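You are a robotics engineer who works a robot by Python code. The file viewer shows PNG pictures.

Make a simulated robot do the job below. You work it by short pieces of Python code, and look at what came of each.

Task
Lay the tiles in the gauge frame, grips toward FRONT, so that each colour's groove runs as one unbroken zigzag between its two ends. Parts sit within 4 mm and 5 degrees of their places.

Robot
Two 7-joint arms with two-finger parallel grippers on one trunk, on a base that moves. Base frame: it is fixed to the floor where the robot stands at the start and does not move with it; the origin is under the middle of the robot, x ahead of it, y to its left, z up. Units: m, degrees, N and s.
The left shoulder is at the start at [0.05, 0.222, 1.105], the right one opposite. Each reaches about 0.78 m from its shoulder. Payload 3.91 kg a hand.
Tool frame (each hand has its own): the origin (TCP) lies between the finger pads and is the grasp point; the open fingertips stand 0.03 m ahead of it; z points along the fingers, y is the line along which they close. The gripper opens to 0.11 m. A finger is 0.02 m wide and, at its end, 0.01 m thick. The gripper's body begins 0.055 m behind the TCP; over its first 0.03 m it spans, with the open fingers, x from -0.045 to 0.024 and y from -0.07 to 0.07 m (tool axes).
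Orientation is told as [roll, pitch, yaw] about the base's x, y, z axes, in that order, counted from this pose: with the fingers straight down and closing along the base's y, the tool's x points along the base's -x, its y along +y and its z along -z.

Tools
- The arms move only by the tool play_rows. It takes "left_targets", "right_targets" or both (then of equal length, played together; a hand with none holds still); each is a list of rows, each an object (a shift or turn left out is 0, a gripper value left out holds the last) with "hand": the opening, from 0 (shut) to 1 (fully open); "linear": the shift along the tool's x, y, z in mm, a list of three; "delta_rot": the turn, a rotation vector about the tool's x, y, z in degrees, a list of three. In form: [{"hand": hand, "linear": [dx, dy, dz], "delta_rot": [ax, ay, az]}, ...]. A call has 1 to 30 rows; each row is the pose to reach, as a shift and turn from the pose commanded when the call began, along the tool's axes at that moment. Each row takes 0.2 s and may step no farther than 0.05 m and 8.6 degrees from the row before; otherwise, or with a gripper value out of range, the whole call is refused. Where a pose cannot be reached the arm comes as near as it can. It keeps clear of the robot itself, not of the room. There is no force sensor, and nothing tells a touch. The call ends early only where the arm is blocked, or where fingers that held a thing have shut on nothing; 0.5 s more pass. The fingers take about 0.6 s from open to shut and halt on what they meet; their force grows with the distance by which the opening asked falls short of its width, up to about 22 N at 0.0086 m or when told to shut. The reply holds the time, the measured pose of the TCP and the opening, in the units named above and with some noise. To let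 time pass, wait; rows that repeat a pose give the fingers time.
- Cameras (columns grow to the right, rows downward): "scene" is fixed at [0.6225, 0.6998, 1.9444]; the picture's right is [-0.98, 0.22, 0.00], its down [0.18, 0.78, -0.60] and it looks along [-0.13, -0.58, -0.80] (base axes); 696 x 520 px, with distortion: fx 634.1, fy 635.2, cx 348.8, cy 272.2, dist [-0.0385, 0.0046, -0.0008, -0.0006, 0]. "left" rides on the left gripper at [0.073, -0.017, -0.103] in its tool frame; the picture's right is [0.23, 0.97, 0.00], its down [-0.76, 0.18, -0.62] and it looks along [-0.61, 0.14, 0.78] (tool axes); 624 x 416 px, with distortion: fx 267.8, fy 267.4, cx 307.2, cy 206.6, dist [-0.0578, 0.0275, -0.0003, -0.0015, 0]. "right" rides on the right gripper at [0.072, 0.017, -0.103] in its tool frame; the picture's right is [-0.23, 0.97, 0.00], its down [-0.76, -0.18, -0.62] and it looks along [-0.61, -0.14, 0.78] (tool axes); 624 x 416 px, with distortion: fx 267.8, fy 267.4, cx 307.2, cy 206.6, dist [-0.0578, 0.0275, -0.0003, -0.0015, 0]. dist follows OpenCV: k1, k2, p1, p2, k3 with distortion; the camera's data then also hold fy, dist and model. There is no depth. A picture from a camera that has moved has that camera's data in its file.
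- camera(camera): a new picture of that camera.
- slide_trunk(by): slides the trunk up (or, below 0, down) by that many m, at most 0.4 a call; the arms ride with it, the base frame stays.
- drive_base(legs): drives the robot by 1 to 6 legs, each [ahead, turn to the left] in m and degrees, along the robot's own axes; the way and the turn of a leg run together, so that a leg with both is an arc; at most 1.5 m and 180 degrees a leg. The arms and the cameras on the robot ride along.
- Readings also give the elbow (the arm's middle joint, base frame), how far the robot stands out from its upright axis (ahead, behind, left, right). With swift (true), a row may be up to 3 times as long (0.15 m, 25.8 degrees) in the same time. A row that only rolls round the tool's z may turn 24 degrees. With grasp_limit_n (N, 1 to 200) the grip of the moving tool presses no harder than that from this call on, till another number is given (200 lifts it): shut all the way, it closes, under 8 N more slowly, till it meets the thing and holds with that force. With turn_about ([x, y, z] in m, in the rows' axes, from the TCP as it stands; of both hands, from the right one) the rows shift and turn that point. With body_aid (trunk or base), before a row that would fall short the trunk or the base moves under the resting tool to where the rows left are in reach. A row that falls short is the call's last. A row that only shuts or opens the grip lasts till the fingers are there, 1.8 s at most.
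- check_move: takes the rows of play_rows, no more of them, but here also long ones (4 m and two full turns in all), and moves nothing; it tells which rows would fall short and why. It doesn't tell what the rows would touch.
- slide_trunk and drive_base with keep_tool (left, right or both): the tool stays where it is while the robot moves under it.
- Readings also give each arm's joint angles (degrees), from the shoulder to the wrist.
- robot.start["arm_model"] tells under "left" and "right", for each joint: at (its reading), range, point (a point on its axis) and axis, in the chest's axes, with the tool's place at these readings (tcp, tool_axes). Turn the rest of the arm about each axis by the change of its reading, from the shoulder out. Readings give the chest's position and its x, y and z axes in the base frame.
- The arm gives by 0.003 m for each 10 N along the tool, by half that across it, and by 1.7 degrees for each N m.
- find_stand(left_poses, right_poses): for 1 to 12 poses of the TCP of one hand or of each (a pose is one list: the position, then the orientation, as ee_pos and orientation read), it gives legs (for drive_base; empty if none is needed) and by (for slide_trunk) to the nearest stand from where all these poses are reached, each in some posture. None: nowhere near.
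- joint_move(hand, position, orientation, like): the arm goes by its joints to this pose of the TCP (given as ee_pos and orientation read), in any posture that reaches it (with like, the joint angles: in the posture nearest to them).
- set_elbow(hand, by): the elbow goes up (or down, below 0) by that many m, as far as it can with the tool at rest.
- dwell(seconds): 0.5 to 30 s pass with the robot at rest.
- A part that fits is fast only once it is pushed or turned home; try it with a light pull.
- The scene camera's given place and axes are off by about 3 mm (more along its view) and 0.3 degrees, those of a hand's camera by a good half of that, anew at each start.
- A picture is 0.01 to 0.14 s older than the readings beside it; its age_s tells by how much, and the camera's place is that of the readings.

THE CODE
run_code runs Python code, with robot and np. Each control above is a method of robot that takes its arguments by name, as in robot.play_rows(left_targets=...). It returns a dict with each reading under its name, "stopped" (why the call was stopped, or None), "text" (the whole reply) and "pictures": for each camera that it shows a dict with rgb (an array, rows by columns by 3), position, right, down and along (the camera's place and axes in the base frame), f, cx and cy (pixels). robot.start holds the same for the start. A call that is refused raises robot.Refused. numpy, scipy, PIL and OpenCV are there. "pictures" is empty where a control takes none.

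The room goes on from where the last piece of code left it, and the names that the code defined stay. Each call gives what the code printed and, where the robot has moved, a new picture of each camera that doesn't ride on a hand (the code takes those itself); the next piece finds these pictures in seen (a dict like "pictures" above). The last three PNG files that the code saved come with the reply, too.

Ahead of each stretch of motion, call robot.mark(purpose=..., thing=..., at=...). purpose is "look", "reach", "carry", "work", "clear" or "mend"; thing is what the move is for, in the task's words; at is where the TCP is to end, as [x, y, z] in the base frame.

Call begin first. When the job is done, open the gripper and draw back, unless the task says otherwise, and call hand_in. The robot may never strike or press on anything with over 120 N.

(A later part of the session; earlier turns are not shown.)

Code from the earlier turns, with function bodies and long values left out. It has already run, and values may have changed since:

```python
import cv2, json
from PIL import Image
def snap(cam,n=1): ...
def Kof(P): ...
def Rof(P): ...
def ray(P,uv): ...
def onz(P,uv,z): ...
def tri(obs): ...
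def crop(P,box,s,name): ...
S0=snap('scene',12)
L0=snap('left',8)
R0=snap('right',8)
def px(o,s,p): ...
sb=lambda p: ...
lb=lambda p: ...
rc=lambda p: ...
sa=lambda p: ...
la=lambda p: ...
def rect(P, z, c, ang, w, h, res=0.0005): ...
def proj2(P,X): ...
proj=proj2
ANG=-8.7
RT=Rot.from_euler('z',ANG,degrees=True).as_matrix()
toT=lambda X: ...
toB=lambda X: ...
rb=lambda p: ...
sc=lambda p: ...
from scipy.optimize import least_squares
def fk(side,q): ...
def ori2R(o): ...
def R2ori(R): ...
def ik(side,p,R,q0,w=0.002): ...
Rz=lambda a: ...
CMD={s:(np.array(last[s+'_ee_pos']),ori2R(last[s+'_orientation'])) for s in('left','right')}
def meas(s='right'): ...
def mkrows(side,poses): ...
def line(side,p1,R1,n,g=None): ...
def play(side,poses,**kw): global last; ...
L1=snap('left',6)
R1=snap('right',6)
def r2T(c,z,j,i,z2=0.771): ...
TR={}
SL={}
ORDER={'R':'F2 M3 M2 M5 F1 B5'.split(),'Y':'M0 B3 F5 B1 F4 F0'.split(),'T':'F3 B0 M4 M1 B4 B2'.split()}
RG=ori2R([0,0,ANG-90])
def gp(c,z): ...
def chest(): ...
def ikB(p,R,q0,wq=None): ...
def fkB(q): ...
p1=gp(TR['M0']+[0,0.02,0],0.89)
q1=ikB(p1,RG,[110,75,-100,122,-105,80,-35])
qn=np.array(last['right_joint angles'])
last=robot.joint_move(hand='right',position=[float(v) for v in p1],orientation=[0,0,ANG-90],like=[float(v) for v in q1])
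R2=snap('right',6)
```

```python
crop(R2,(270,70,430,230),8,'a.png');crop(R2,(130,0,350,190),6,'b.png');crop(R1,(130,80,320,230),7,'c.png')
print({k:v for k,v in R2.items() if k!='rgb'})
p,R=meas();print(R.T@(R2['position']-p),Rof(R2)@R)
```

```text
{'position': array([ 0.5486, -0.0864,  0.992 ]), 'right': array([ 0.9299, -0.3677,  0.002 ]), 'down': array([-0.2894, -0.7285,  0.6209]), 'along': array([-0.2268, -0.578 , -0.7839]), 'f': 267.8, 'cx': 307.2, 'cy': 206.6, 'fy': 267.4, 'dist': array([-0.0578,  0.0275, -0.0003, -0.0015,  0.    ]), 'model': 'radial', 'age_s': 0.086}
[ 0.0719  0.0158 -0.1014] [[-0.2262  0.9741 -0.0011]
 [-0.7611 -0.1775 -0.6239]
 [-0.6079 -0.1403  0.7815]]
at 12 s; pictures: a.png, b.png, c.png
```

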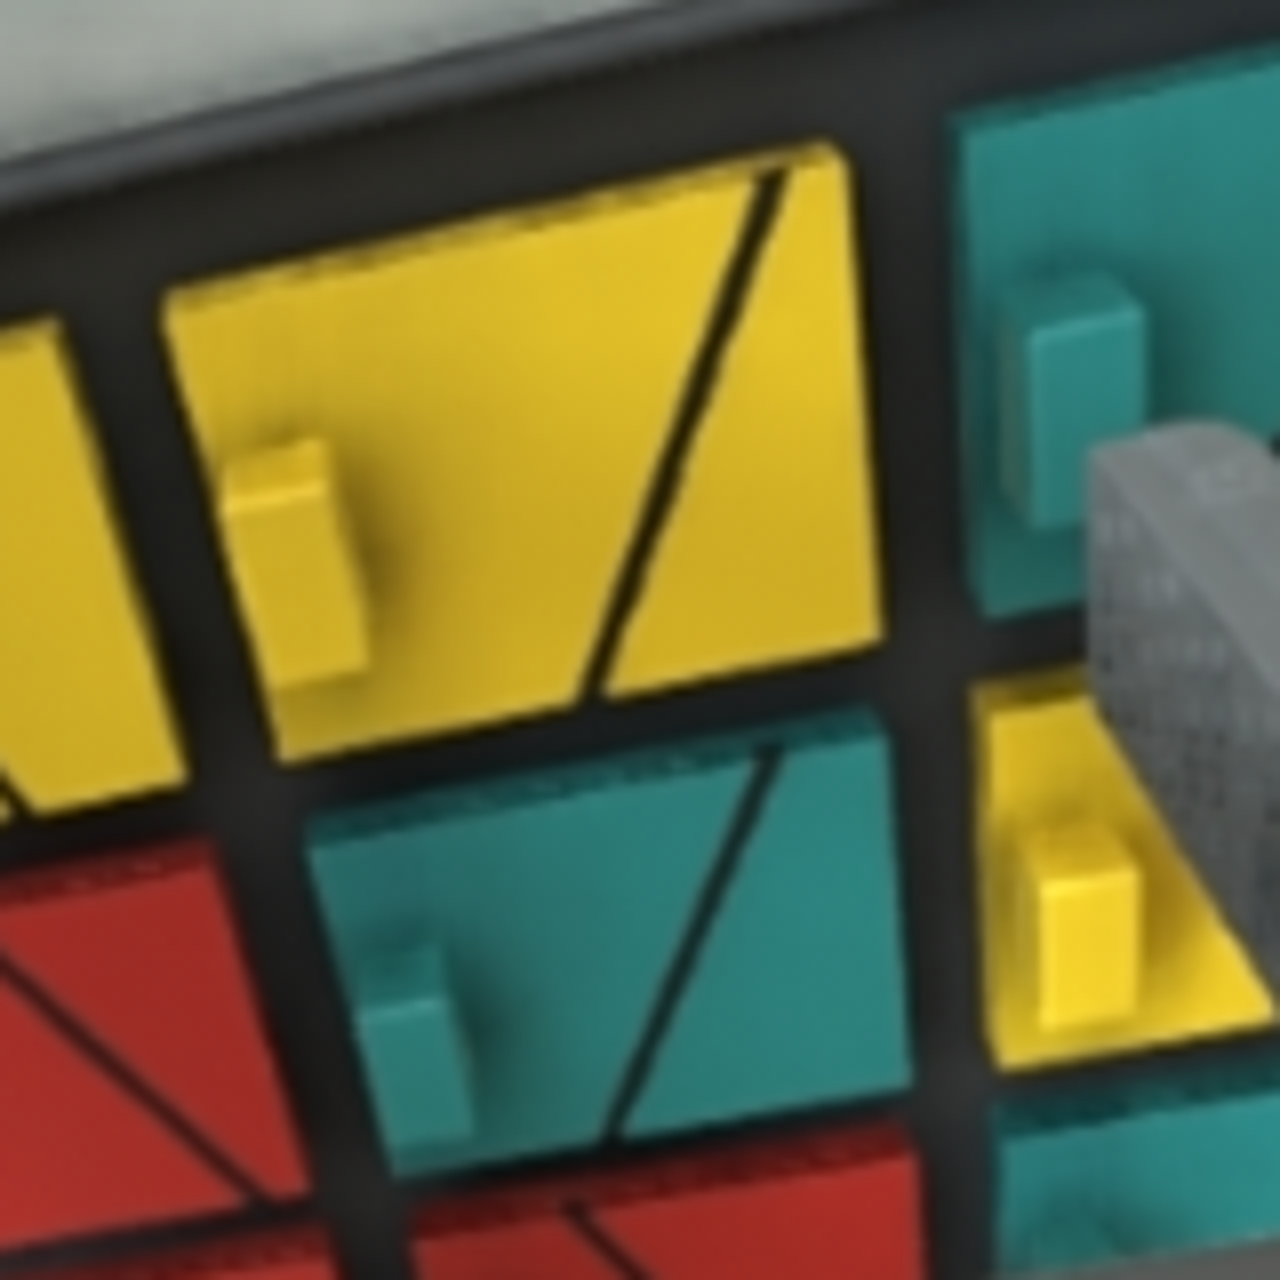

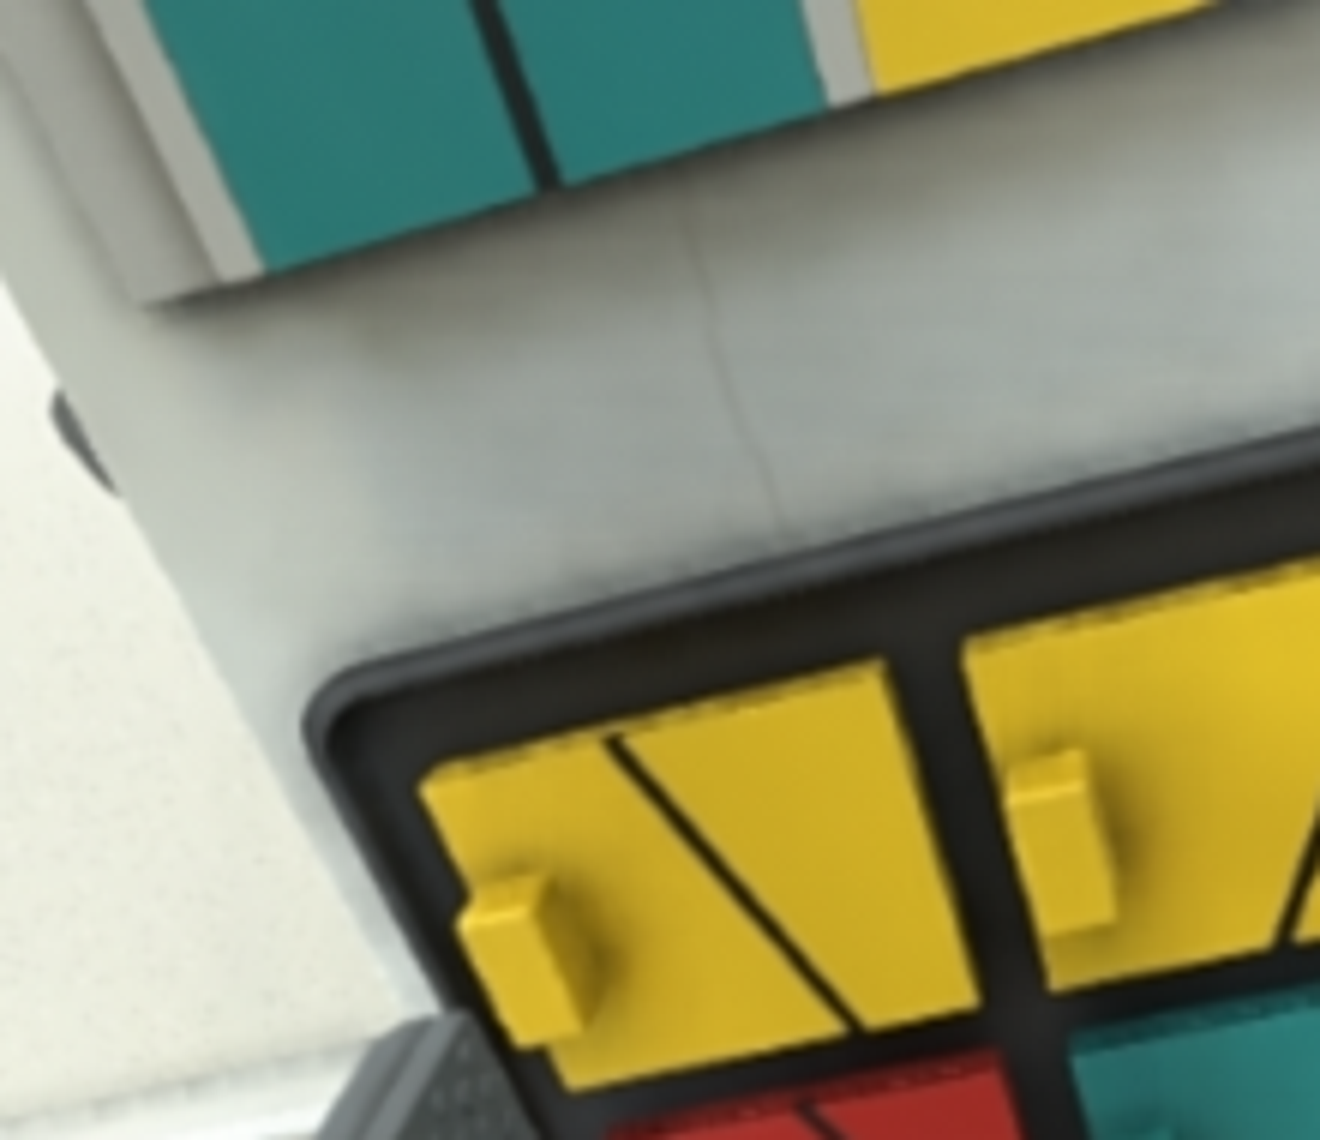

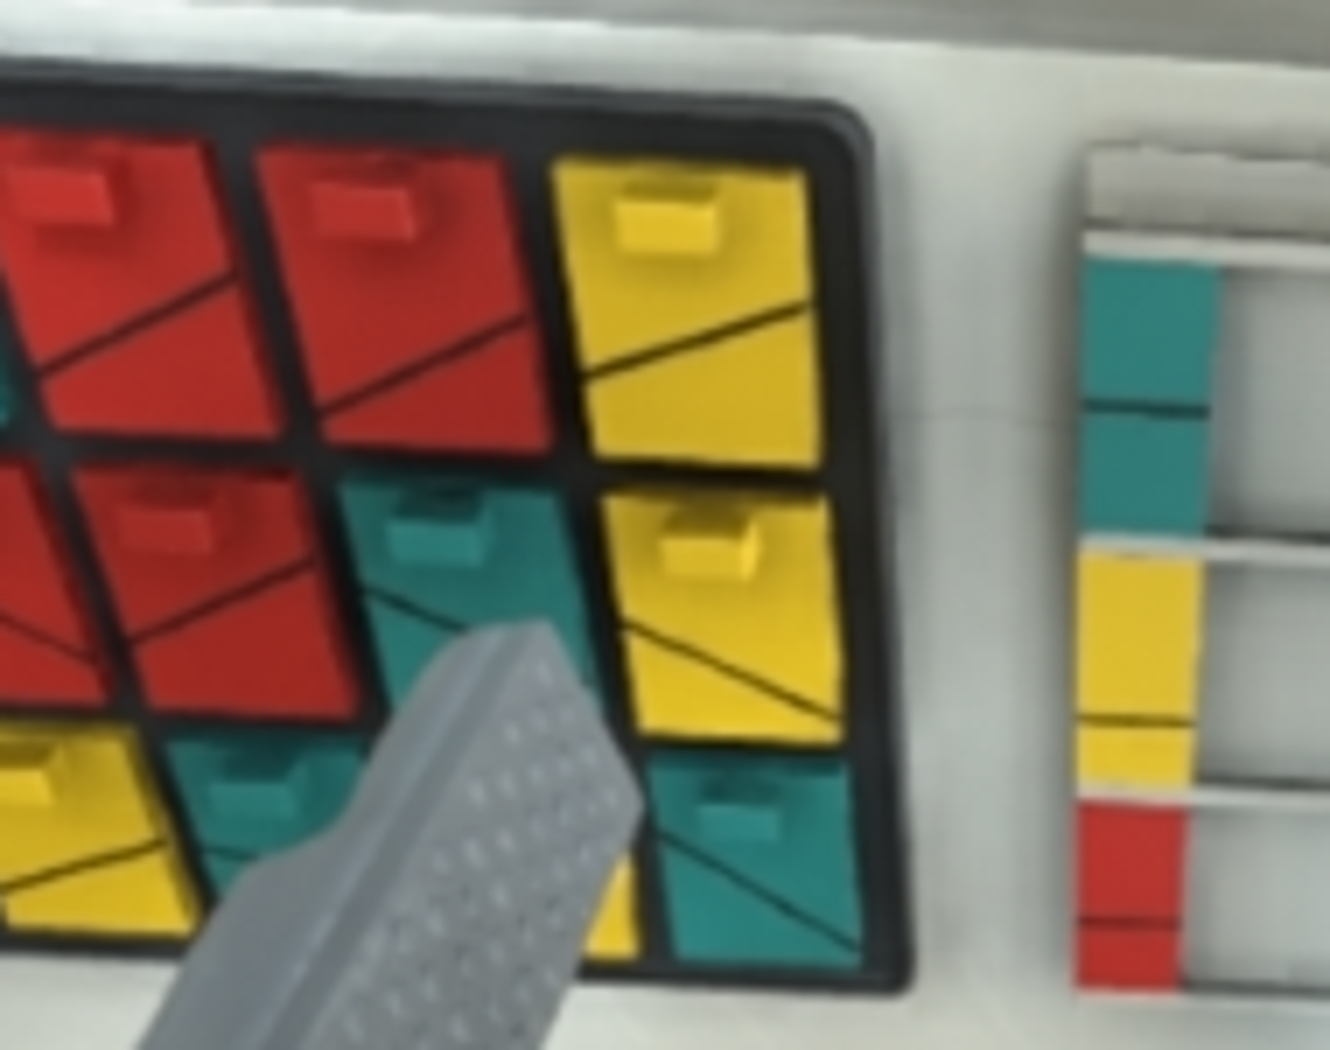

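```python
from scipy.ndimage import map_coordinates, gaussian_filter1d
print(robot.camera(camera='right')['pictures']['right']['position'])
LV={'B0':(1,7),'B1':(7,4),'B2':(3,5),'B3':(5,2),'B4':(6,3),'B5':(1,4),'M0':(1,5),'M1':(2,6),'M2':(7,3),'M3':(2,7),'M4':(7,2),'M5':(3,5),'F0':(6,3),'F1':(5,1),'F2':(6,2),'F3':(4,1),'F4':(4,6),'F5':(2,7)}
ENDS={'R':(6,4),'Y':(1,3),'T':(4,5)}
COL={t:c for c in ORDER for t in ORDER[c]}
a2=lambda p:px((270,70),8,p); b2=lambda p:px((130,0),6,p); c1=lambda p:px((130,80),7,p)
for nm,o in {'M0 gl':[(R2,a2((772,170))),(R1,c1((838,719)))],'M0 gr':[(R2,a2((590,700))),(R1,c1((622,621)))],
 'M0 br':[(R2,a2((884,638))),(R1,c1((641,735)))],'F0 br':[(R2,b2((980,1005))),(R1,c1((596,456)))],
 'F0 gl':[(R2,b2((611,737))),(R1,c1((808,306)))],'F0 gr':[(R2,b2((860,1032))),(R1,c1((585,377)))],
 'tgo':[(R2,b2((552,189))),(R1,c1((1083,405)))],
 'M0 grip br':[(R2,a2((367,666))),(R1,c1((667,574)))],'M0 grip bl':[(R2,a2((326,481))),(R1,c1((746,578)))],'M0 grip fl':[(R2,a2((226,502))),(R1,c1((743,542)))],
 'F0 grip br':[(R2,b2((583,1036))),(R1,c1((621,247)))],'F0 grip bl':[(R2,b2((531,905))),(R1,c1((716,253)))],'F0 grip fl':[(R2,b2((461,921))),(R1,c1((711,205)))]}.items():
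    X,e=tri(o);print(nm,toT(X),e)
```

```text
[ 0.5486 -0.0864  0.992 ]
M0 gl [ 0.5884 -0.0703  0.7716] [array([0.4, 1.3]), array([ 0.5, -0.1])]
M0 gr [ 0.5624 -0.1253  0.7696] [array([0.4, 0.7]), array([ 0.4, -0.2])]
M0 br [ 0.5962 -0.1239  0.7722] [array([0.6, 1.1]), array([ 0.5, -0.3])]
F0 br [ 0.5145 -0.1243  0.7718] [array([0.5, 0.9]), array([ 0.5, -0.2])]
F0 gl [ 0.4744 -0.0703  0.7706] [array([0.2, 0.4]), array([ 0.2, -0. ])]
F0 gr [ 0.4945 -0.1246  0.7712] [array([0.3, 0.5]), array([ 0.3, -0.1])]
tgo [ 0.494  -0.0062  0.7732] [array([0.1, 0.3]), array([0.1, 0. ])]
M0 grip br [ 0.5392 -0.1073  0.7849] [array([0.2, 0.5]), array([ 0.2, -0.1])]
M0 grip bl [ 0.5394 -0.0873  0.784 ] [array([0.6, 1.4]), array([ 0.7, -0.2])]
M0 grip fl [ 0.5291 -0.0869  0.7847] [array([0.6, 1.3]), array([ 0.7, -0.2])]
F0 grip br [ 0.4575 -0.1079  0.7848] [array([0.1, 0.1]), array([ 0.1, -0. ])]
F0 grip bl [ 0.4582 -0.087   0.7832] [array([0.2, 0.5]), array([ 0.3, -0.1])]
F0 grip fl [ 0.4474 -0.0869  0.7835] [array([0.2, 0.5]), array([ 0.3, -0.1])]
at 12 s; pictures: none, as the robot has not moved
```

```python
import itertools
CT={'right':(np.array([0.0724,0.017,-0.103]),None),'left':(np.array([0.0726,-0.017,-0.103]),None)}
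def orth(M): u,s,vt=np.linalg.svd(M);return u@vt
RC={'right':orth(np.array([[-0.2268,0.974,0],[-0.761,-0.1775,-0.624],[-0.6076,-0.1415,0.7815]])),'left':orth(np.array([[0.2268,0.974,0],[-0.761,0.1775,-0.624],[-0.6076,0.1415,0.7815]]))}
def toolcam(P,side='right'):
    Q=dict(P);Q['position']=CT[side][0];Q['right'],Q['down'],Q['along']=RC[side];return Q
def gmask(P,side,gap,dil=4):
    Q=toolcam(P,side);m=np.zeros(P['rgb'].shape[:2],np.uint8)
    def box(xs,ys,zs):
        cv2.fillConvexPoly(m,cv2.convexHull(proj(Q,list(itertools.product(xs,ys,zs))).round().astype(np.int32)),1)
    for s in(1,-1):
        box((-.0105,.0105),(s*gap/2,s*(gap/2+.0105)),(-.055,.0305));box((-.0105,.0105),(s*gap/2,s*(gap/2+.016)),(-.055,.005))
        box((-.012,.02),(s*gap/2,s*(gap/2+.02)),(-.055,-.042))
    poly=np.array([(0,370),(62,338),(120,272),(505,210),(570,275),(624,325),(624,416),(0,416)])
    if side=='left': poly[:,0]=612-poly[:,0]
    cv2.fillPoly(m,[poly],1)
    return cv2.dilate(m,np.ones((2*dil+1,2*dil+1),np.uint8))
def prep(P,cam,gap=0.11):
    P['cam']=cam;P['gap']=gap;P['f32']=P['rgb'].astype(np.float32)
    P['mask']=gmask(P,cam,gap) if cam!='scene' else np.zeros(P['rgb'].shape[:2],np.uint8)
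    return P
for P,c in((S0,'scene'),(L0,'left'),(L1,'left'),(R0,'right'),(R1,'right'),(R2,'right')): prep(P,c)
def cls(c):
    r,g,b=c
    if r>1.7*g and r>1.7*b and r>50: return 'R'
    if r>1.45*b and g>1.3*b and r>70 and g>0.6*r: return 'Y'
    if g>1.4*r and b>1.3*r and g>45: return 'T'
    return 'K' if max(c)<75 else 'G'
def measure(P,Q,A,B,kind,col,inside=None,out='K',rng=3.0,step=2.5,t0=0.08,t1=0.92):
    # returns t, uv, normal (outward)
    a,b=proj(Q,[toB(A),toB(B)]);ln=np.linalg.norm(b-a)
    if not np.isfinite(ln): return None
    n=int(np.clip(ln/step,4,40));ts=np.linspace(t0,t1,n);X=A+(B-A)*ts[:,None]
    uv=proj(Q,toB(X));d=proj(Q,toB(X+(B-A)*1e-3))-uv;d/=np.linalg.norm(d,axis=1)[:,None]+1e-12;nn=np.c_[-d[:,1],d[:,0]]
    if inside is not None:
        sg=np.sign(((proj(Q,toB(X+np.array(inside)*1e-4))-uv)*nn).sum(1));nn=-nn*sg[:,None]
    H,W=P['mask'].shape;s=np.arange(-rng-3,rng+3.01,0.25);res=[]
    for t,u,v in zip(ts,uv,nn):
        pts=u+s[:,None]*v
        if pts.min()<1 or pts[:,0].max()>W-2 or pts[:,1].max()>H-2: continue
        if P['mask'][int(round(u[1])),int(round(u[0]))]: continue
        pr=cv2.remap(P['f32'],pts[None,:,0].astype(np.float32),pts[None,:,1].astype(np.float32),cv2.INTER_CUBIC)[0]
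        Y=pr@[.299,.587,.114]
        if kind=='groove':
            g=gaussian_filter1d(Y,8)-gaussian_filter1d(Y,4)
            i=12+np.argmax(g[12:-12])
            if i in(12,len(s)-13) or g[i]<1.2: continue
            if cls(pr[max(i-18,0)])!=col or cls(pr[min(i+18,len(s)-1)])!=col: continue
            sgn=0
        else:
            if out=='G' and col=='Y': Y=pr[:,2]
            g=gaussian_filter1d(Y,3,order=1)*(-1 if out=='K' else 1)
            i=12+np.argmax(g[12:-12])
            if i in(12,len(s)-13) or g[i]<1.5: continue
            if cls(pr[i-11])!=col or cls(pr[i+(11 if out=='K' else 7)])!=out: continue
            sgn=1 if out=='K' else -1
        o=s[i]+0.25*0.5*(g[i-1]-g[i+1])/(g[i-1]-2*g[i]+g[i+1])
        res.append((t,*(u+o*v),*v,sgn))
    return np.array(res) if len(res)>=3 else None
G=dict(tx=0.563,ty=-0.0955,tz=0.771,tth=0.,px=0.082,py=0.066,D=0.070,W=0.054,T=0.008,l0=0.035,lp=0.0068,
       fx=0.572,fy=0.190,fz=0.771,fth=0.,LP=0.077,LW=0.072,LL=0.326,EB=0.032)
def tilesegs(g,c,th,t,C):
    R=Rz(th);D,W,T=g['D']/2,g['W']/2,g['T'];l,r=LV[t];Cl=R.T@(C-c);o={}
    f=lambda *p:c+R@np.array(p)
    o['g']=(f(g['l0']-g['lp']*l,W,0),f(g['l0']-g['lp']*r,-W,0),'groove',None)
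    z=-T if Cl[0]>D else 0;o['b']=(f(D,W,z),f(D,-W,z),'edge',(-1,0,0))
    z=-T if Cl[0]<-D else 0;o['f']=(f(-D,W,z),f(-D,-W,z),'edge',(1,0,0))
    z=-T if Cl[1]>W else 0;o['l']=(f(-D,W,z),f(D,W,z),'edge',(0,-1,0))
    z=-T if Cl[1]<-W else 0;o['r']=(f(-D+.016,-W,z),f(D,-W,z),'edge',(0,1,0))
    return o
def Rz(a):
    a=np.radians(a);c,s=np.cos(a),np.sin(a);return np.array([[c,-s,0],[s,c,0],[0,0,1]])
def trayc(g,t): return np.array([g['tx'],g['ty'],g['tz']])+Rz(g['tth'])@np.array([{'B':1,'M':0,'F':-1}[t[0]]*g['px'],-int(t[1])*g['py'],0])
def framesegs(g,C):
    R=Rz(g['fth']);c=np.array([g['fx'],g['fy'],g['fz']]);f=lambda *p:c+R@np.array(p);o={};Cl=R.T@(C-c)
    for col,k in(('R',1),('Y',0),('T',-1)):
        x=k*g['LP'];h=g['LW']/2
        for e,s in((0,1),(1,-1)):
            y0=s*g['LL']/2;y1=s*(g['LL']/2+g['EB']);xg=x+g['l0']-g['lp']*ENDS[col][e];n='E'+col+str(e)
            o[n,'g']=(f(xg,y0,0),f(xg,y1,0),'groove',None)
            o[n,'b']=(f(x+h,y0,0),f(x+h,y1,0),'edge',(-1,0,0));o[n,'f']=(f(x-h,y0,0),f(x-h,y1,0),'edge',(1,0,0))
            if s*(Cl[1]-y0)>-0.002: o[n,'i']=(f(x-h,y0,0),f(x+h,y0,0),'edge',(0,s,0))
            if s*(Cl[1]-y1)<0.002: o[n,'o']=(f(x-h,y1,0),f(x+h,y1,0),'edge',(0,-s,0))
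    return o
def allsegs(g,P):
    C=toT(P['position']);o=framesegs(g,C)
    for t in P.get('tiles',LV):
        for k,v in tilesegs(g,trayc(g,t),g['tth'],t,C).items(): o[t,k]=v
    return o
def adj(P,d):
    Q=dict(P);R=Rof(P);Q['position']=P['position']+R.T@np.array(d[:3])
    Q['right'],Q['down'],Q['along']=cv2.Rodrigues(np.array(d[3:6],float))[0].T@R;return Q
MOUNT={c:np.zeros(7) for c in('scene','left','right')}
def cam(P,own=True): return adj(P,MOUNT[P['cam']][:6]+(P.get('d',np.zeros(6)) if own else 0))
def collect(P,rng):
    Q=cam(P);P['obs']={}
    for k,(A,B,kind,ins) in allsegs(G,P).items():
        E=k[0][0]=='E';col=k[0][1] if E else COL[k[0]]
        m=measure(P,Q,A,B,kind,col,ins,'G' if E else 'K',rng)
        if m is not None: P['obs'][k]=m
def resid(g,P,Q,bias):
    S=allsegs(g,P);X=[];M=[]
    for k,m in P['obs'].items():
        if k not in S: continue
        A,B=S[k][:2];X.append(A+(B-A)*m[:,:1]);M.append(m)
    if not X: return np.zeros(0)
    X=np.vstack(X);M=np.vstack(M)
    return ((proj(Q,toB(X))-M[:,1:3])*M[:,3:5]).sum(1)+bias*M[:,5]
def bundle(PS,keys=None,sp=0.0007,sr=0.0015):
    keys=keys or list(G);cams=['scene','left','right'];nk=len(keys)
    x0=np.r_[[G[k] for k in keys],np.concatenate([MOUNT[c] for c in cams]),np.concatenate([P.get('d',np.zeros(6)) for P in PS])]
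    sg=np.r_[[1 if k.endswith('th') else .01 for k in keys],[.003,.003,.006,.005,.005,.005,.5],[.0018]*3+[.003]*3+[.5],[.0018]*3+[.003]*3+[.5],([sp]*3+[sr]*3)*len(PS)]
    pri=np.r_[x0[:nk],np.zeros(len(x0)-nk)]
    def fi(x,i):
        P=PS[i];g=dict(G);g.update(zip(keys,x[:nk]));j=nk+7*cams.index(P['cam']);m=x[j:j+7];d=x[nk+21+6*i:nk+27+6*i]
        return resid(g,P,adj(P,m[:6]+d),m[6])
    x=x0.copy()
    for it in range(3):
        H=np.eye(len(x));b=-(x-pri)/sg
        for i,P in enumerate(PS):
            r=fi(x,i)
            if not len(r): continue
            j=nk+7*cams.index(P['cam']);idx=list(range(nk))+list(range(j,j+7));J=np.zeros((len(r),len(x)))
            for k in idx:
                y=x.copy();y[k]+=sg[k]*1e-4;J[:,k]=(fi(y,i)-r)/1e-4
            o=nk+21+6*i;J[:,o:o+6]=J[:,j:j+6]*sg[o:o+6]/sg[j:j+6]
            sc_=max(0.3,1.5*np.median(abs(r)));w=1/(1+(r/sc_)**2)/0.6**2
            H+=J.T@(J*w[:,None]);b-=J.T@(w*r)
        x=x+sg*np.linalg.solve(H,b)
    G.update(zip(keys,x[:nk]))
    for j,c in enumerate(cams): MOUNT[c]=x[nk+7*j:nk+7*j+7]
    for i,P in enumerate(PS): P['d']=x[nk+21+6*i:nk+27+6*i]
    sd=np.sqrt(np.diag(np.linalg.inv(H)))*sg
    return dict(zip(keys,sd)),[(len(fi(x,i)),round(float(np.median(abs(fi(x,i)))),2)) for i in range(len(PS))]
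PS=[S0,L0,R0,R1,R2]
for rng in(4,3,2,2):
    for P in PS: collect(P,rng)
    sd,st=bundle(PS);print(st)
print({k:(round(float(G[k]),5),round(float(sd[k]),5)) for k in G});print(MOUNT);print([P['d'] for P in PS])
def overlay(P,Q,segs,box,s,name):
    x0,y0,x1,y1=box;im=np.array(Image.fromarray(P['rgb']).crop(box).resize(((x1-x0)*s,(y1-y0)*s),Image.BICUBIC))
    for v in segs:
        A,B=v[:2];uv=(proj(Q,toB(A+(B-A)*np.linspace(0,1,12)[:,None]))+0.5-[x0,y0])*s-0.5
        if np.abs(uv).max()<2e4: cv2.polylines(im,[(uv*16).round().astype(np.int32)],False,(255,0,255),1,cv2.LINE_AA,4)
    Image.fromarray(im).save(name)
overlay(R2,cam(R2),allsegs(G,R2).values(),(140,0,510,260),4,'a.png');overlay(L0,cam(L0),allsegs(G,L0).values(),(100,20,450,260),4,'b.png')
```

```text
[(728, 0.21), (688, 0.17), (322, 0.15), (730, 0.14), (605, 0.17)]
[(746, 0.16), (698, 0.14), (327, 0.15), (774, 0.14), (567, 0.14)]
[(753, 0.15), (677, 0.13), (328, 0.15), (770, 0.14), (570, 0.16)]
[(751, 0.13), (685, 0.12), (328, 0.15), (766, 0.14), (552, 0.17)]
{'tx': (0.56212, 0.00073), 'ty': (-0.09672, 0.00065), 'tz': (0.76987, 0.00162), 'tth': (-0.03141, 0.10254), 'px': (0.08188, 0.00022), 'py': (0.06656, 0.00017), 'D': (0.0702, 0.00025), 'W': (0.05538, 0.00024), 'T': (0.00068, 0.00022), 'l0': (0.03545, 0.00019), 'lp': (0.00685, 4e-05), 'fx': (0.57015, 0.00089), 'fy': (0.18798, 0.00104), 'fz': (0.77194, 0.00162), 'fth': (-0.05388, 0.10397), 'LP': (0.07657, 0.00024), 'LW': (0.07091, 0.00028), 'LL': (0.325, 0.00099), 'EB': (0.03082, 0.00043)}
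{'scene': array([ 0.0006,  0.0004,  0.0073,  0.0016,  0.0019,  0.0009, -0.0818]), 'left': array([-0.0002,  0.0001,  0.0003, -0.0003,  0.0026,  0.001 , -0.0527]), 'right': array([ 0.0007,  0.0008, -0.0003,  0.0022,  0.0011,  0.001 ,  0.0912])}
[array([0.    , 0.    , 0.0001, 0.0001, 0.0002, 0.0001]), array([-0.    ,  0.    ,  0.    , -0.0001,  0.0006,  0.0002]), array([-0.0001, -0.0002,  0.    ,  0.0002, -0.001 , -0.0009]), array([ 0.0002,  0.0005, -0.0004, -0.0002, -0.0001,  0.0006]), array([ 0.    , -0.0002,  0.0003,  0.0006,  0.0014,  0.0006])]
at 12 s; pictures: a.png, b.png
```

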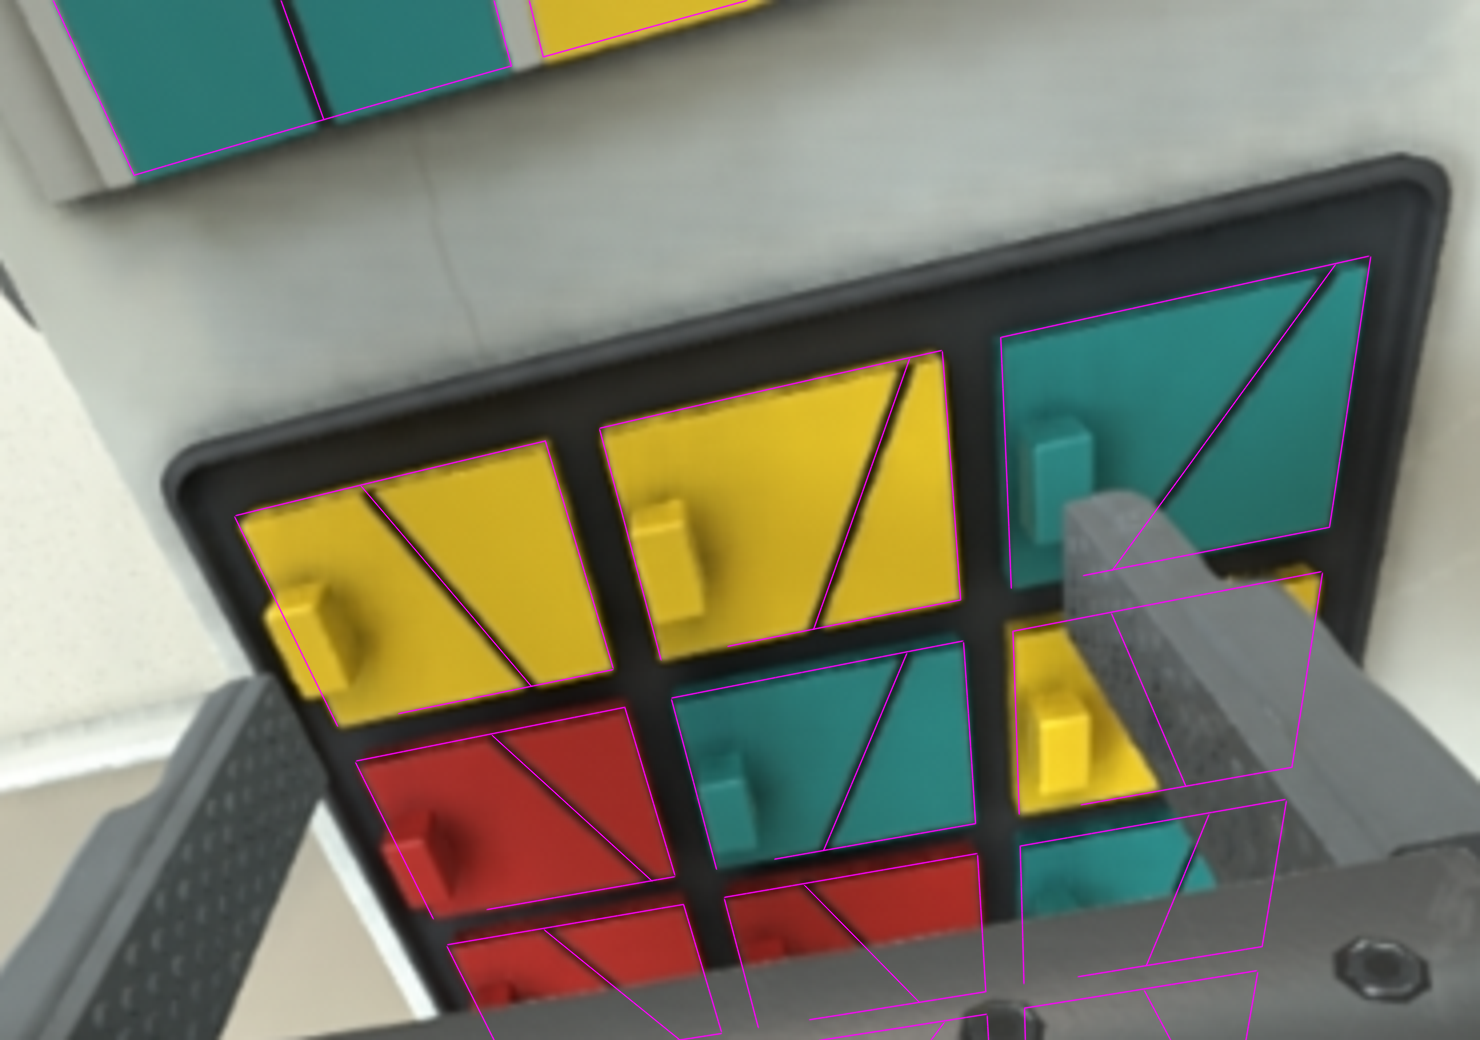

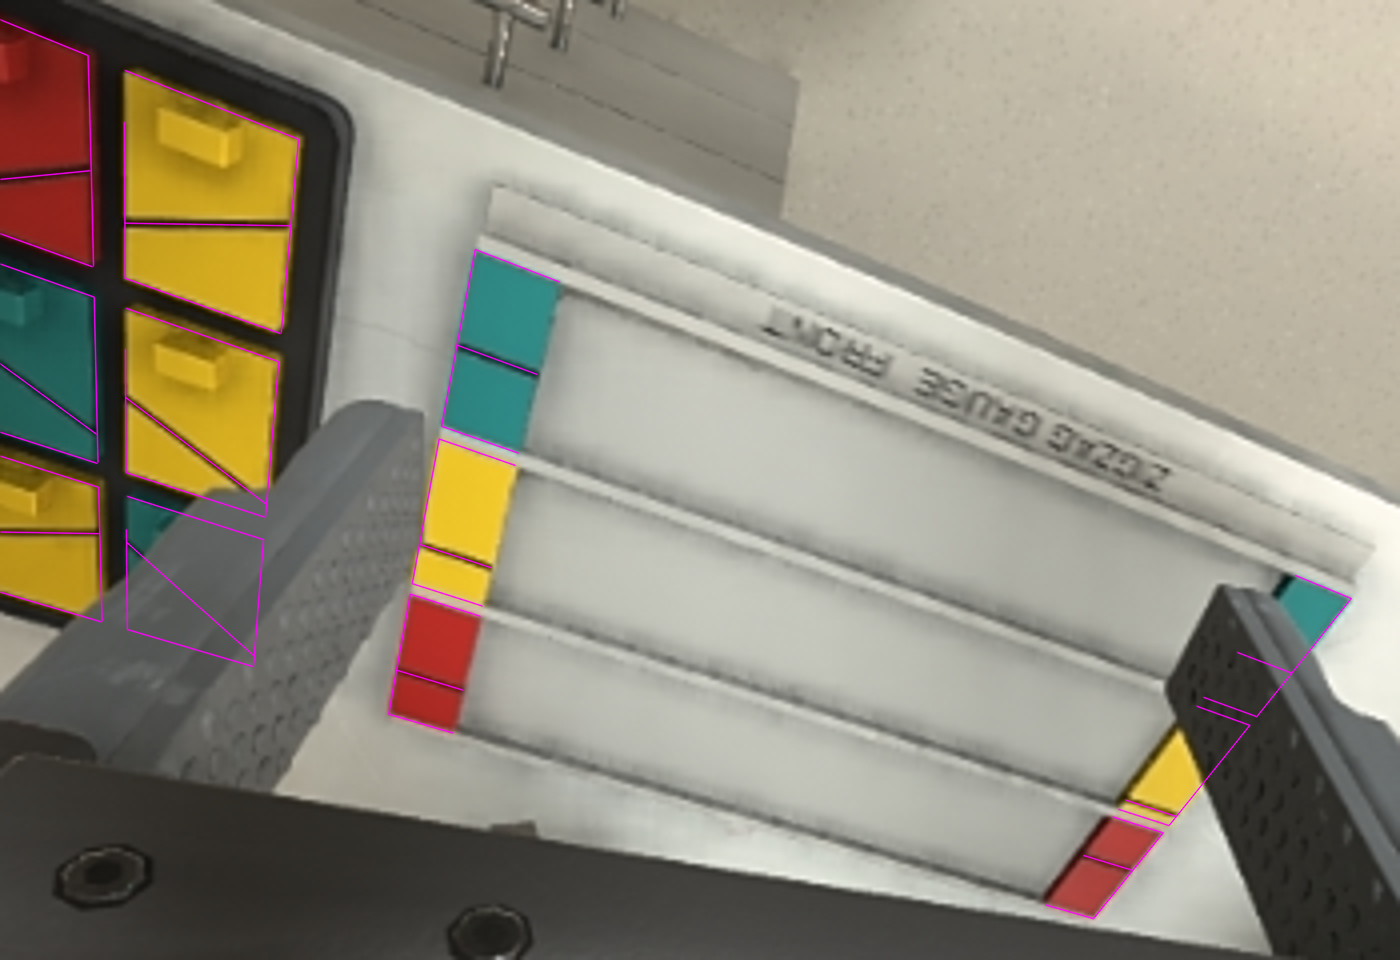

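```python
def show():
    p,R=meas();print('t',last['clock'],'meas',toT(p),last['right_orientation'],'cmd',toT(CMD['right'][0]),R2ori(CMD['right'][1]).round(2),'gap',last['right_finger_gap'],'q',last['right_joint angles'],'elb',toT(last['right_elbow']).round(3),'chest',last['chest position'])
def hs(n=4):
    P=prep(snap('right',n),'right',last['right_finger_gap']);P['meas']=meas();P['cmd']=CMD['right'];return P
def camtool(P):
    R=Rof(P).T@RC['right'];return P['position']-R@CT['right'][0],R
play('right',line('right',toB([0.535,-0.097,0.827]),RG,4,0.24));show()
R3=hs(6);crop(R3,(160,40,500,300),4,'a.png');p,R=camtool(R3);print(toT(p),R2ori(R))
```

```text
t 13.1 meas [ 0.5325 -0.0962  0.8279] [0.0, 0.1, -98.5] cmd [ 0.535 -0.097  0.827] [  0.    0.  -98.7] gap 0.0269 q [86.8, 84.0, -105.8, 124.1, -101.2, 74.4, -31.9] elb [ 0.371 -0.322  1.098] chest [0.1482, 0.1219, 1.1072]
[ 0.5327 -0.0966  0.8275] [  0.0238   0.1945 -98.5562]
at 13 s; pictures: scene, a.png
```

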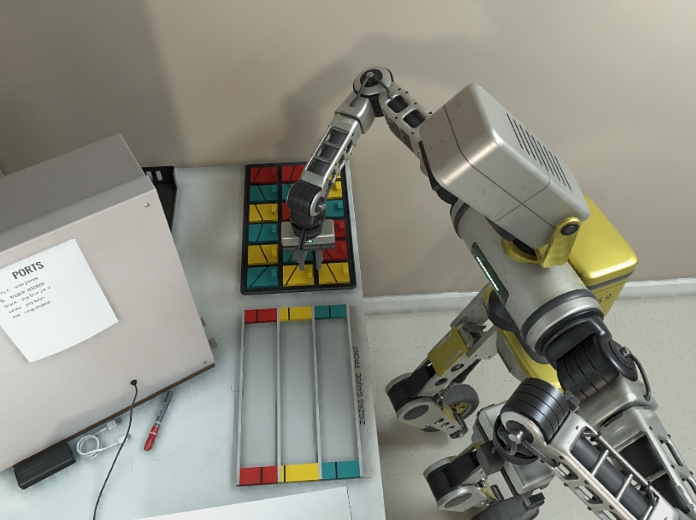

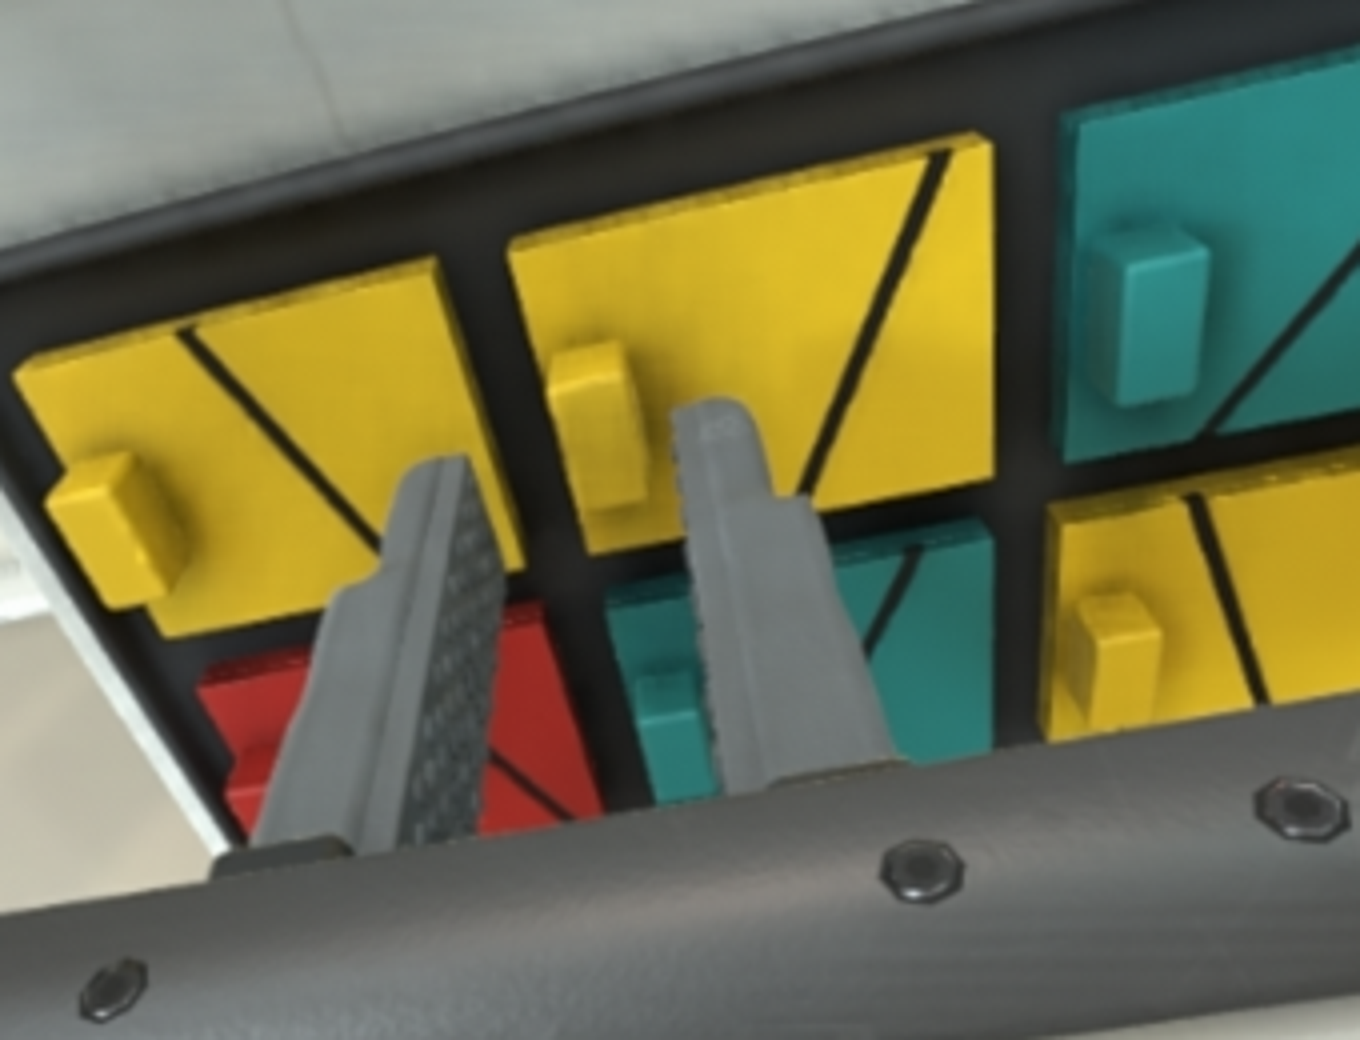

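```python
def tilesegs(g,c,th,t,C,R=None,near=False):
    R=Rz(th) if R is None else R
    D,W,T=g['D']/2,g['W']/2,g['T'];l,r=LV[t];Cl=R.T@(C-c);o={}
    f=lambda *p:c+R@np.array(p)
    o['g']=(f(g['l0']-g['lp']*l,W,0),f(g['l0']-g['lp']*r,-W,0),'groove',None)
    if near or Cl[0]<D+.003: o['b']=(f(D,W,0),f(D,-W,0),'edge',(-1,0,0))
    if near or Cl[0]>-D-.003: o['f']=(f(-D,W,0),f(-D,-W,0),'edge',(1,0,0))
    if near or Cl[1]<W+.003: o['l']=(f(-D,W,0),f(D,W,0),'edge',(0,-1,0))
    if near or Cl[1]>-W-.003: o['r']=(f(-D,-W,0),f(D,-W,0),'edge',(0,1,0))
    if near: o['lb']=(f(-D,W,-T),f(D,W,-T),'edge',(0,-1,0))
    return o
G['T']=0.008
PS=[S0,L0,R0,R1,R2,R3];KEYS=[k for k in G if k!='T']
for rng in(4,2,2):
    for P in PS: collect(P,rng)
    sd,st=bundle(PS,KEYS);print(st)
def rep(): print({k:(round(float(G[k]),5),round(float(sd[k]),5)) for k in sd});print(MOUNT);print(np.array([P['d'] for P in PS]))
rep()
a3=lambda p:px((160,40),4,p)
Q=cam(R3)
print(toT(onz(Q,[a3(p) for p in[(507,252),(992,143),(995,476),(590,556)]],G['tz'])))
for T in(.006,.008,.01): print(T,toT(onz(Q,[a3((976,131))],G['tz']-T)))
for h in(.012,.014,.016): print(h,toT(onz(Q,[a3(p) for p in[(547,386),(631,366),(647,499),(1128,267),(1208,250),(1197,393),(1122,407)]],G['tz']+h))-trayc(G,'M0'))
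# finger corners in tool frame
Qt=adj(toolcam(R3),MOUNT['right'][:6])
segs=[]
for s in(1,-1):
    y=s*R3['gap']/2
    for A,B in(((.01,y,.03),(-.01,y,.03)),((.01,y,.03),(.01,y,-.04)),((-.01,y,.03),(-.01,y,-.04)),((.01,y,.03),(.01,y+s*.01,.03))): segs.append((toT(A),toT(B)))
overlay(R3,Qt,segs,(220,110,390,260),8,'a.png')
overlay(R3,Q,[v for t in('M0','F0','B0') for v in tilesegs(G,trayc(G,t),G['tth'],t,toT(R3['position']),near=True).values()],(260,55,470,195),7,'b.png')
```

```text
[(533, 0.08), (533, 0.07), (220, 0.07), (565, 0.08), (432, 0.07), (375, 0.07)]
[(526, 0.08), (530, 0.07), (222, 0.07), (560, 0.07), (421, 0.06), (367, 0.06)]
[(526, 0.08), (530, 0.07), (222, 0.06), (561, 0.07), (421, 0.06), (367, 0.06)]
{'tx': (0.56198, 0.00063), 'ty': (-0.09705, 0.00057), 'tz': (0.77068, 0.00151), 'tth': (-0.06676, 0.10282), 'px': (0.08173, 0.0002), 'py': (0.06635, 0.00015), 'D': (0.06975, 0.00022), 'W': (0.05386, 0.00024), 'l0': (0.0348, 0.00017), 'lp': (0.00669, 4e-05), 'fx': (0.57028, 0.00083), 'fy': (0.18792, 0.00095), 'fz': (0.77265, 0.00152), 'fth': (-0.08035, 0.10456), 'LP': (0.07656, 0.00021), 'LW': (0.07138, 0.00026), 'LL': (0.32421, 0.00091), 'EB': (0.03162, 0.00041)}
{'scene': array([0.0006, 0.0003, 0.0069, 0.0018, 0.002 , 0.0017, 0.0941]), 'left': array([-0.0003, -0.0002,  0.    , -0.0018,  0.0024,  0.0012,  0.1532]), 'right': array([ 0.0004,  0.0006, -0.0005,  0.0005,  0.0012,  0.0017,  0.2888])}
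[[ 0.      0.      0.0001  0.0002  0.0002  0.0002]
 [-0.0001 -0.      0.     -0.0004  0.0006  0.0003]
 [-0.0002 -0.0002  0.0004  0.0004 -0.0005 -0.001 ]
 [ 0.0002  0.0004 -0.0006 -0.0002  0.0002  0.0005]
 [ 0.0002 -0.0002 -0.0006  0.0004  0.0003  0.0012]
 [-0.0002  0.      0.0007 -0.0004  0.0003 -0.0004]]
[[ 0.527  -0.0701  0.7707]
 [ 0.597  -0.0704  0.7707]
 [ 0.5972 -0.1239  0.7707]
 [ 0.5269 -0.1242  0.7707]]
0.006 [[ 0.5965 -0.0699  0.7647]]
0.008 [[ 0.5971 -0.0705  0.7627]]
0.01 [[ 0.5977 -0.071   0.7607]]
0.012 [[-0.0329  0.0103  0.012 ]
 [-0.0202  0.0106  0.012 ]
 [-0.0222 -0.0115  0.012 ]
 [ 0.05    0.0097  0.012 ]
 [ 0.0608  0.0098  0.012 ]
 [ 0.0617 -0.0119  0.012 ]
 [ 0.0506 -0.0118  0.012 ]]
0.014 [[-0.0326  0.0112  0.014 ]
 [-0.0201  0.0114  0.014 ]
 [-0.0221 -0.0103  0.014 ]
 [ 0.0492  0.0106  0.014 ]
 [ 0.0598  0.0106  0.014 ]
 [ 0.0607 -0.0108  0.014 ]
 [ 0.0498 -0.0107  0.014 ]]
0.016 [[-0.0323  0.012   0.016 ]
 [-0.02    0.0122  0.016 ]
 [-0.022  -0.0092  0.016 ]
 [ 0.0483  0.0114  0.016 ]
 [ 0.0588  0.0115  0.016 ]
 [ 0.0597 -0.0096  0.016 ]
 [ 0.0489 -0.0095  0.016 ]]
at 13 s; pictures: a.png, b.png
```

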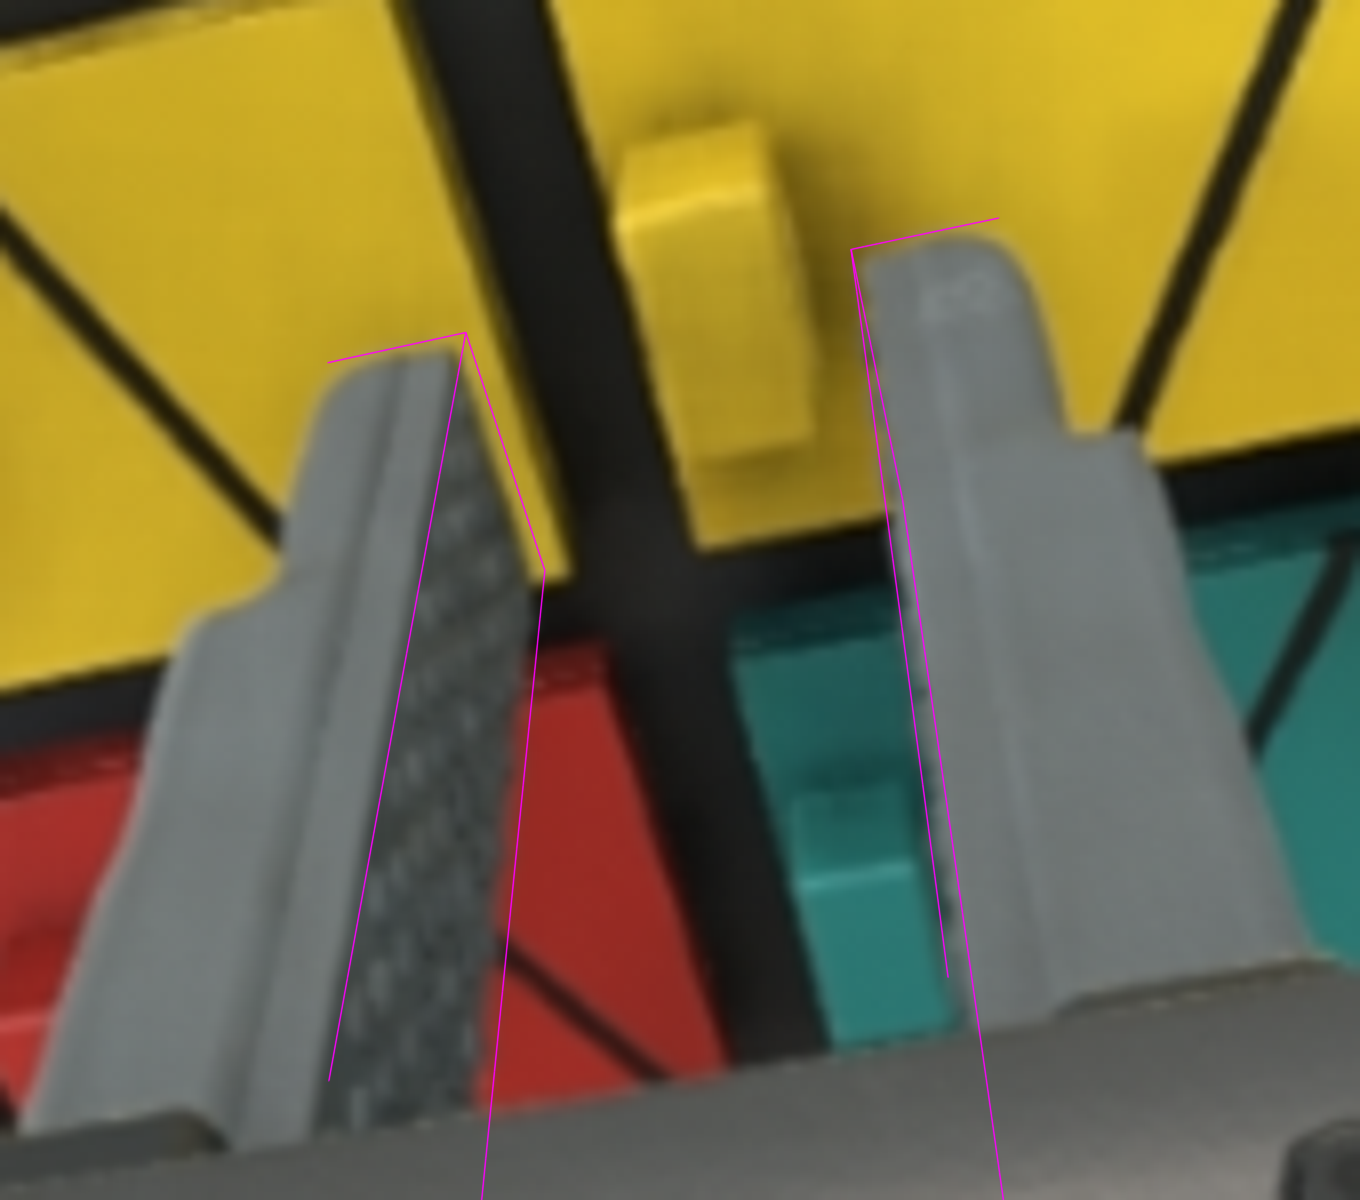

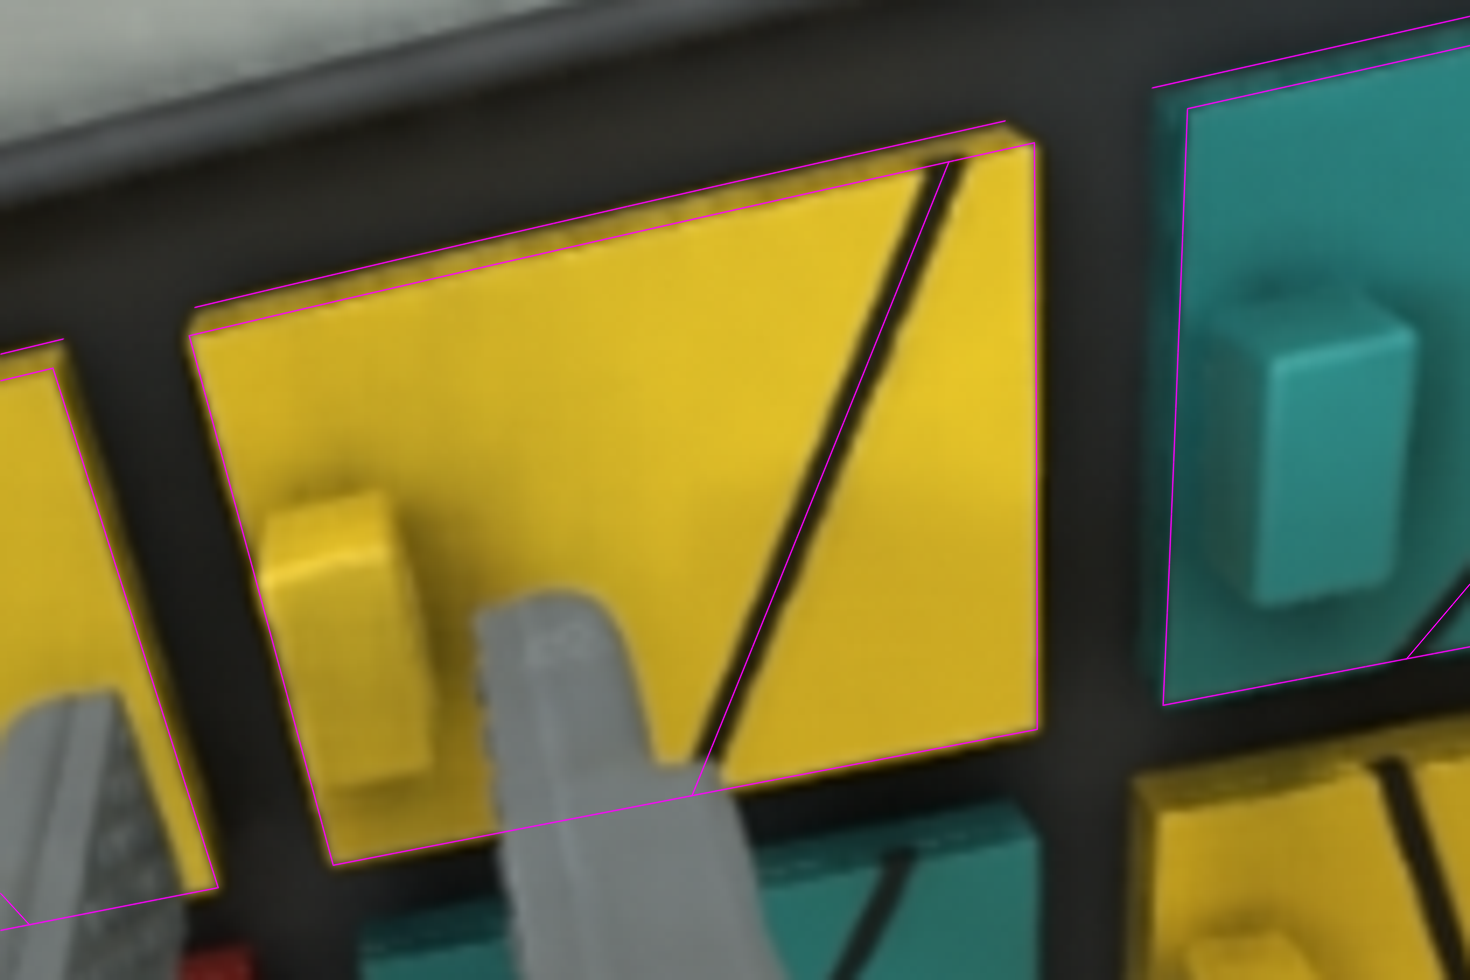

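```python
def vtool(P):
    Q=cam(P);Qt=adj(toolcam(P),MOUNT['right'][:6])
    R=Rof(Q).T@Rof(Qt);p=Q['position']-R@Qt['position']
    return toT(p),RT.T@R
def shiftposes(P,targets):
    # targets: (pos,R,grip) of the seen tool, table axes -> commanded poses
    p,R=vtool(P);pc,Rc=P['cmd']
    return [(pc+toB(np.array(a)-p),Rc@R.T@b,g) for a,b,g in targets]
GO=-0.0268
p,R=vtool(R3);print(p,R2ori(R))
Rg=ori2R([0,0,-90+G['tth']]);tp=trayc(G,'M0')+[GO,0.0005,0.0325]
play('right',shiftposes(R3,[(tp+[0,0,.014],Rg,None),(tp+[0,0,.004],Rg,None),(tp,Rg,None),(tp,Rg,0)]));show()
R4=hs(6);crop(R4,(160,40,500,300),4,'a.png')
```

```text
[ 0.5325 -0.097   0.827 ] [  0.0199   0.1736 -89.828 ]
t 14.6 meas [ 0.5379 -0.095   0.8038] [0.0, -0.5, -98.9] cmd [ 0.5377 -0.0965  0.8032] [ -0.02  -0.17 -98.94] gap 0.0111 q [83.7, 81.6, -107.3, 121.5, -103.8, 71.0, -30.5] elb [ 0.384 -0.312  1.094] chest [0.1482, 0.1219, 1.1071]
at 15 s; pictures: scene, a.png
```

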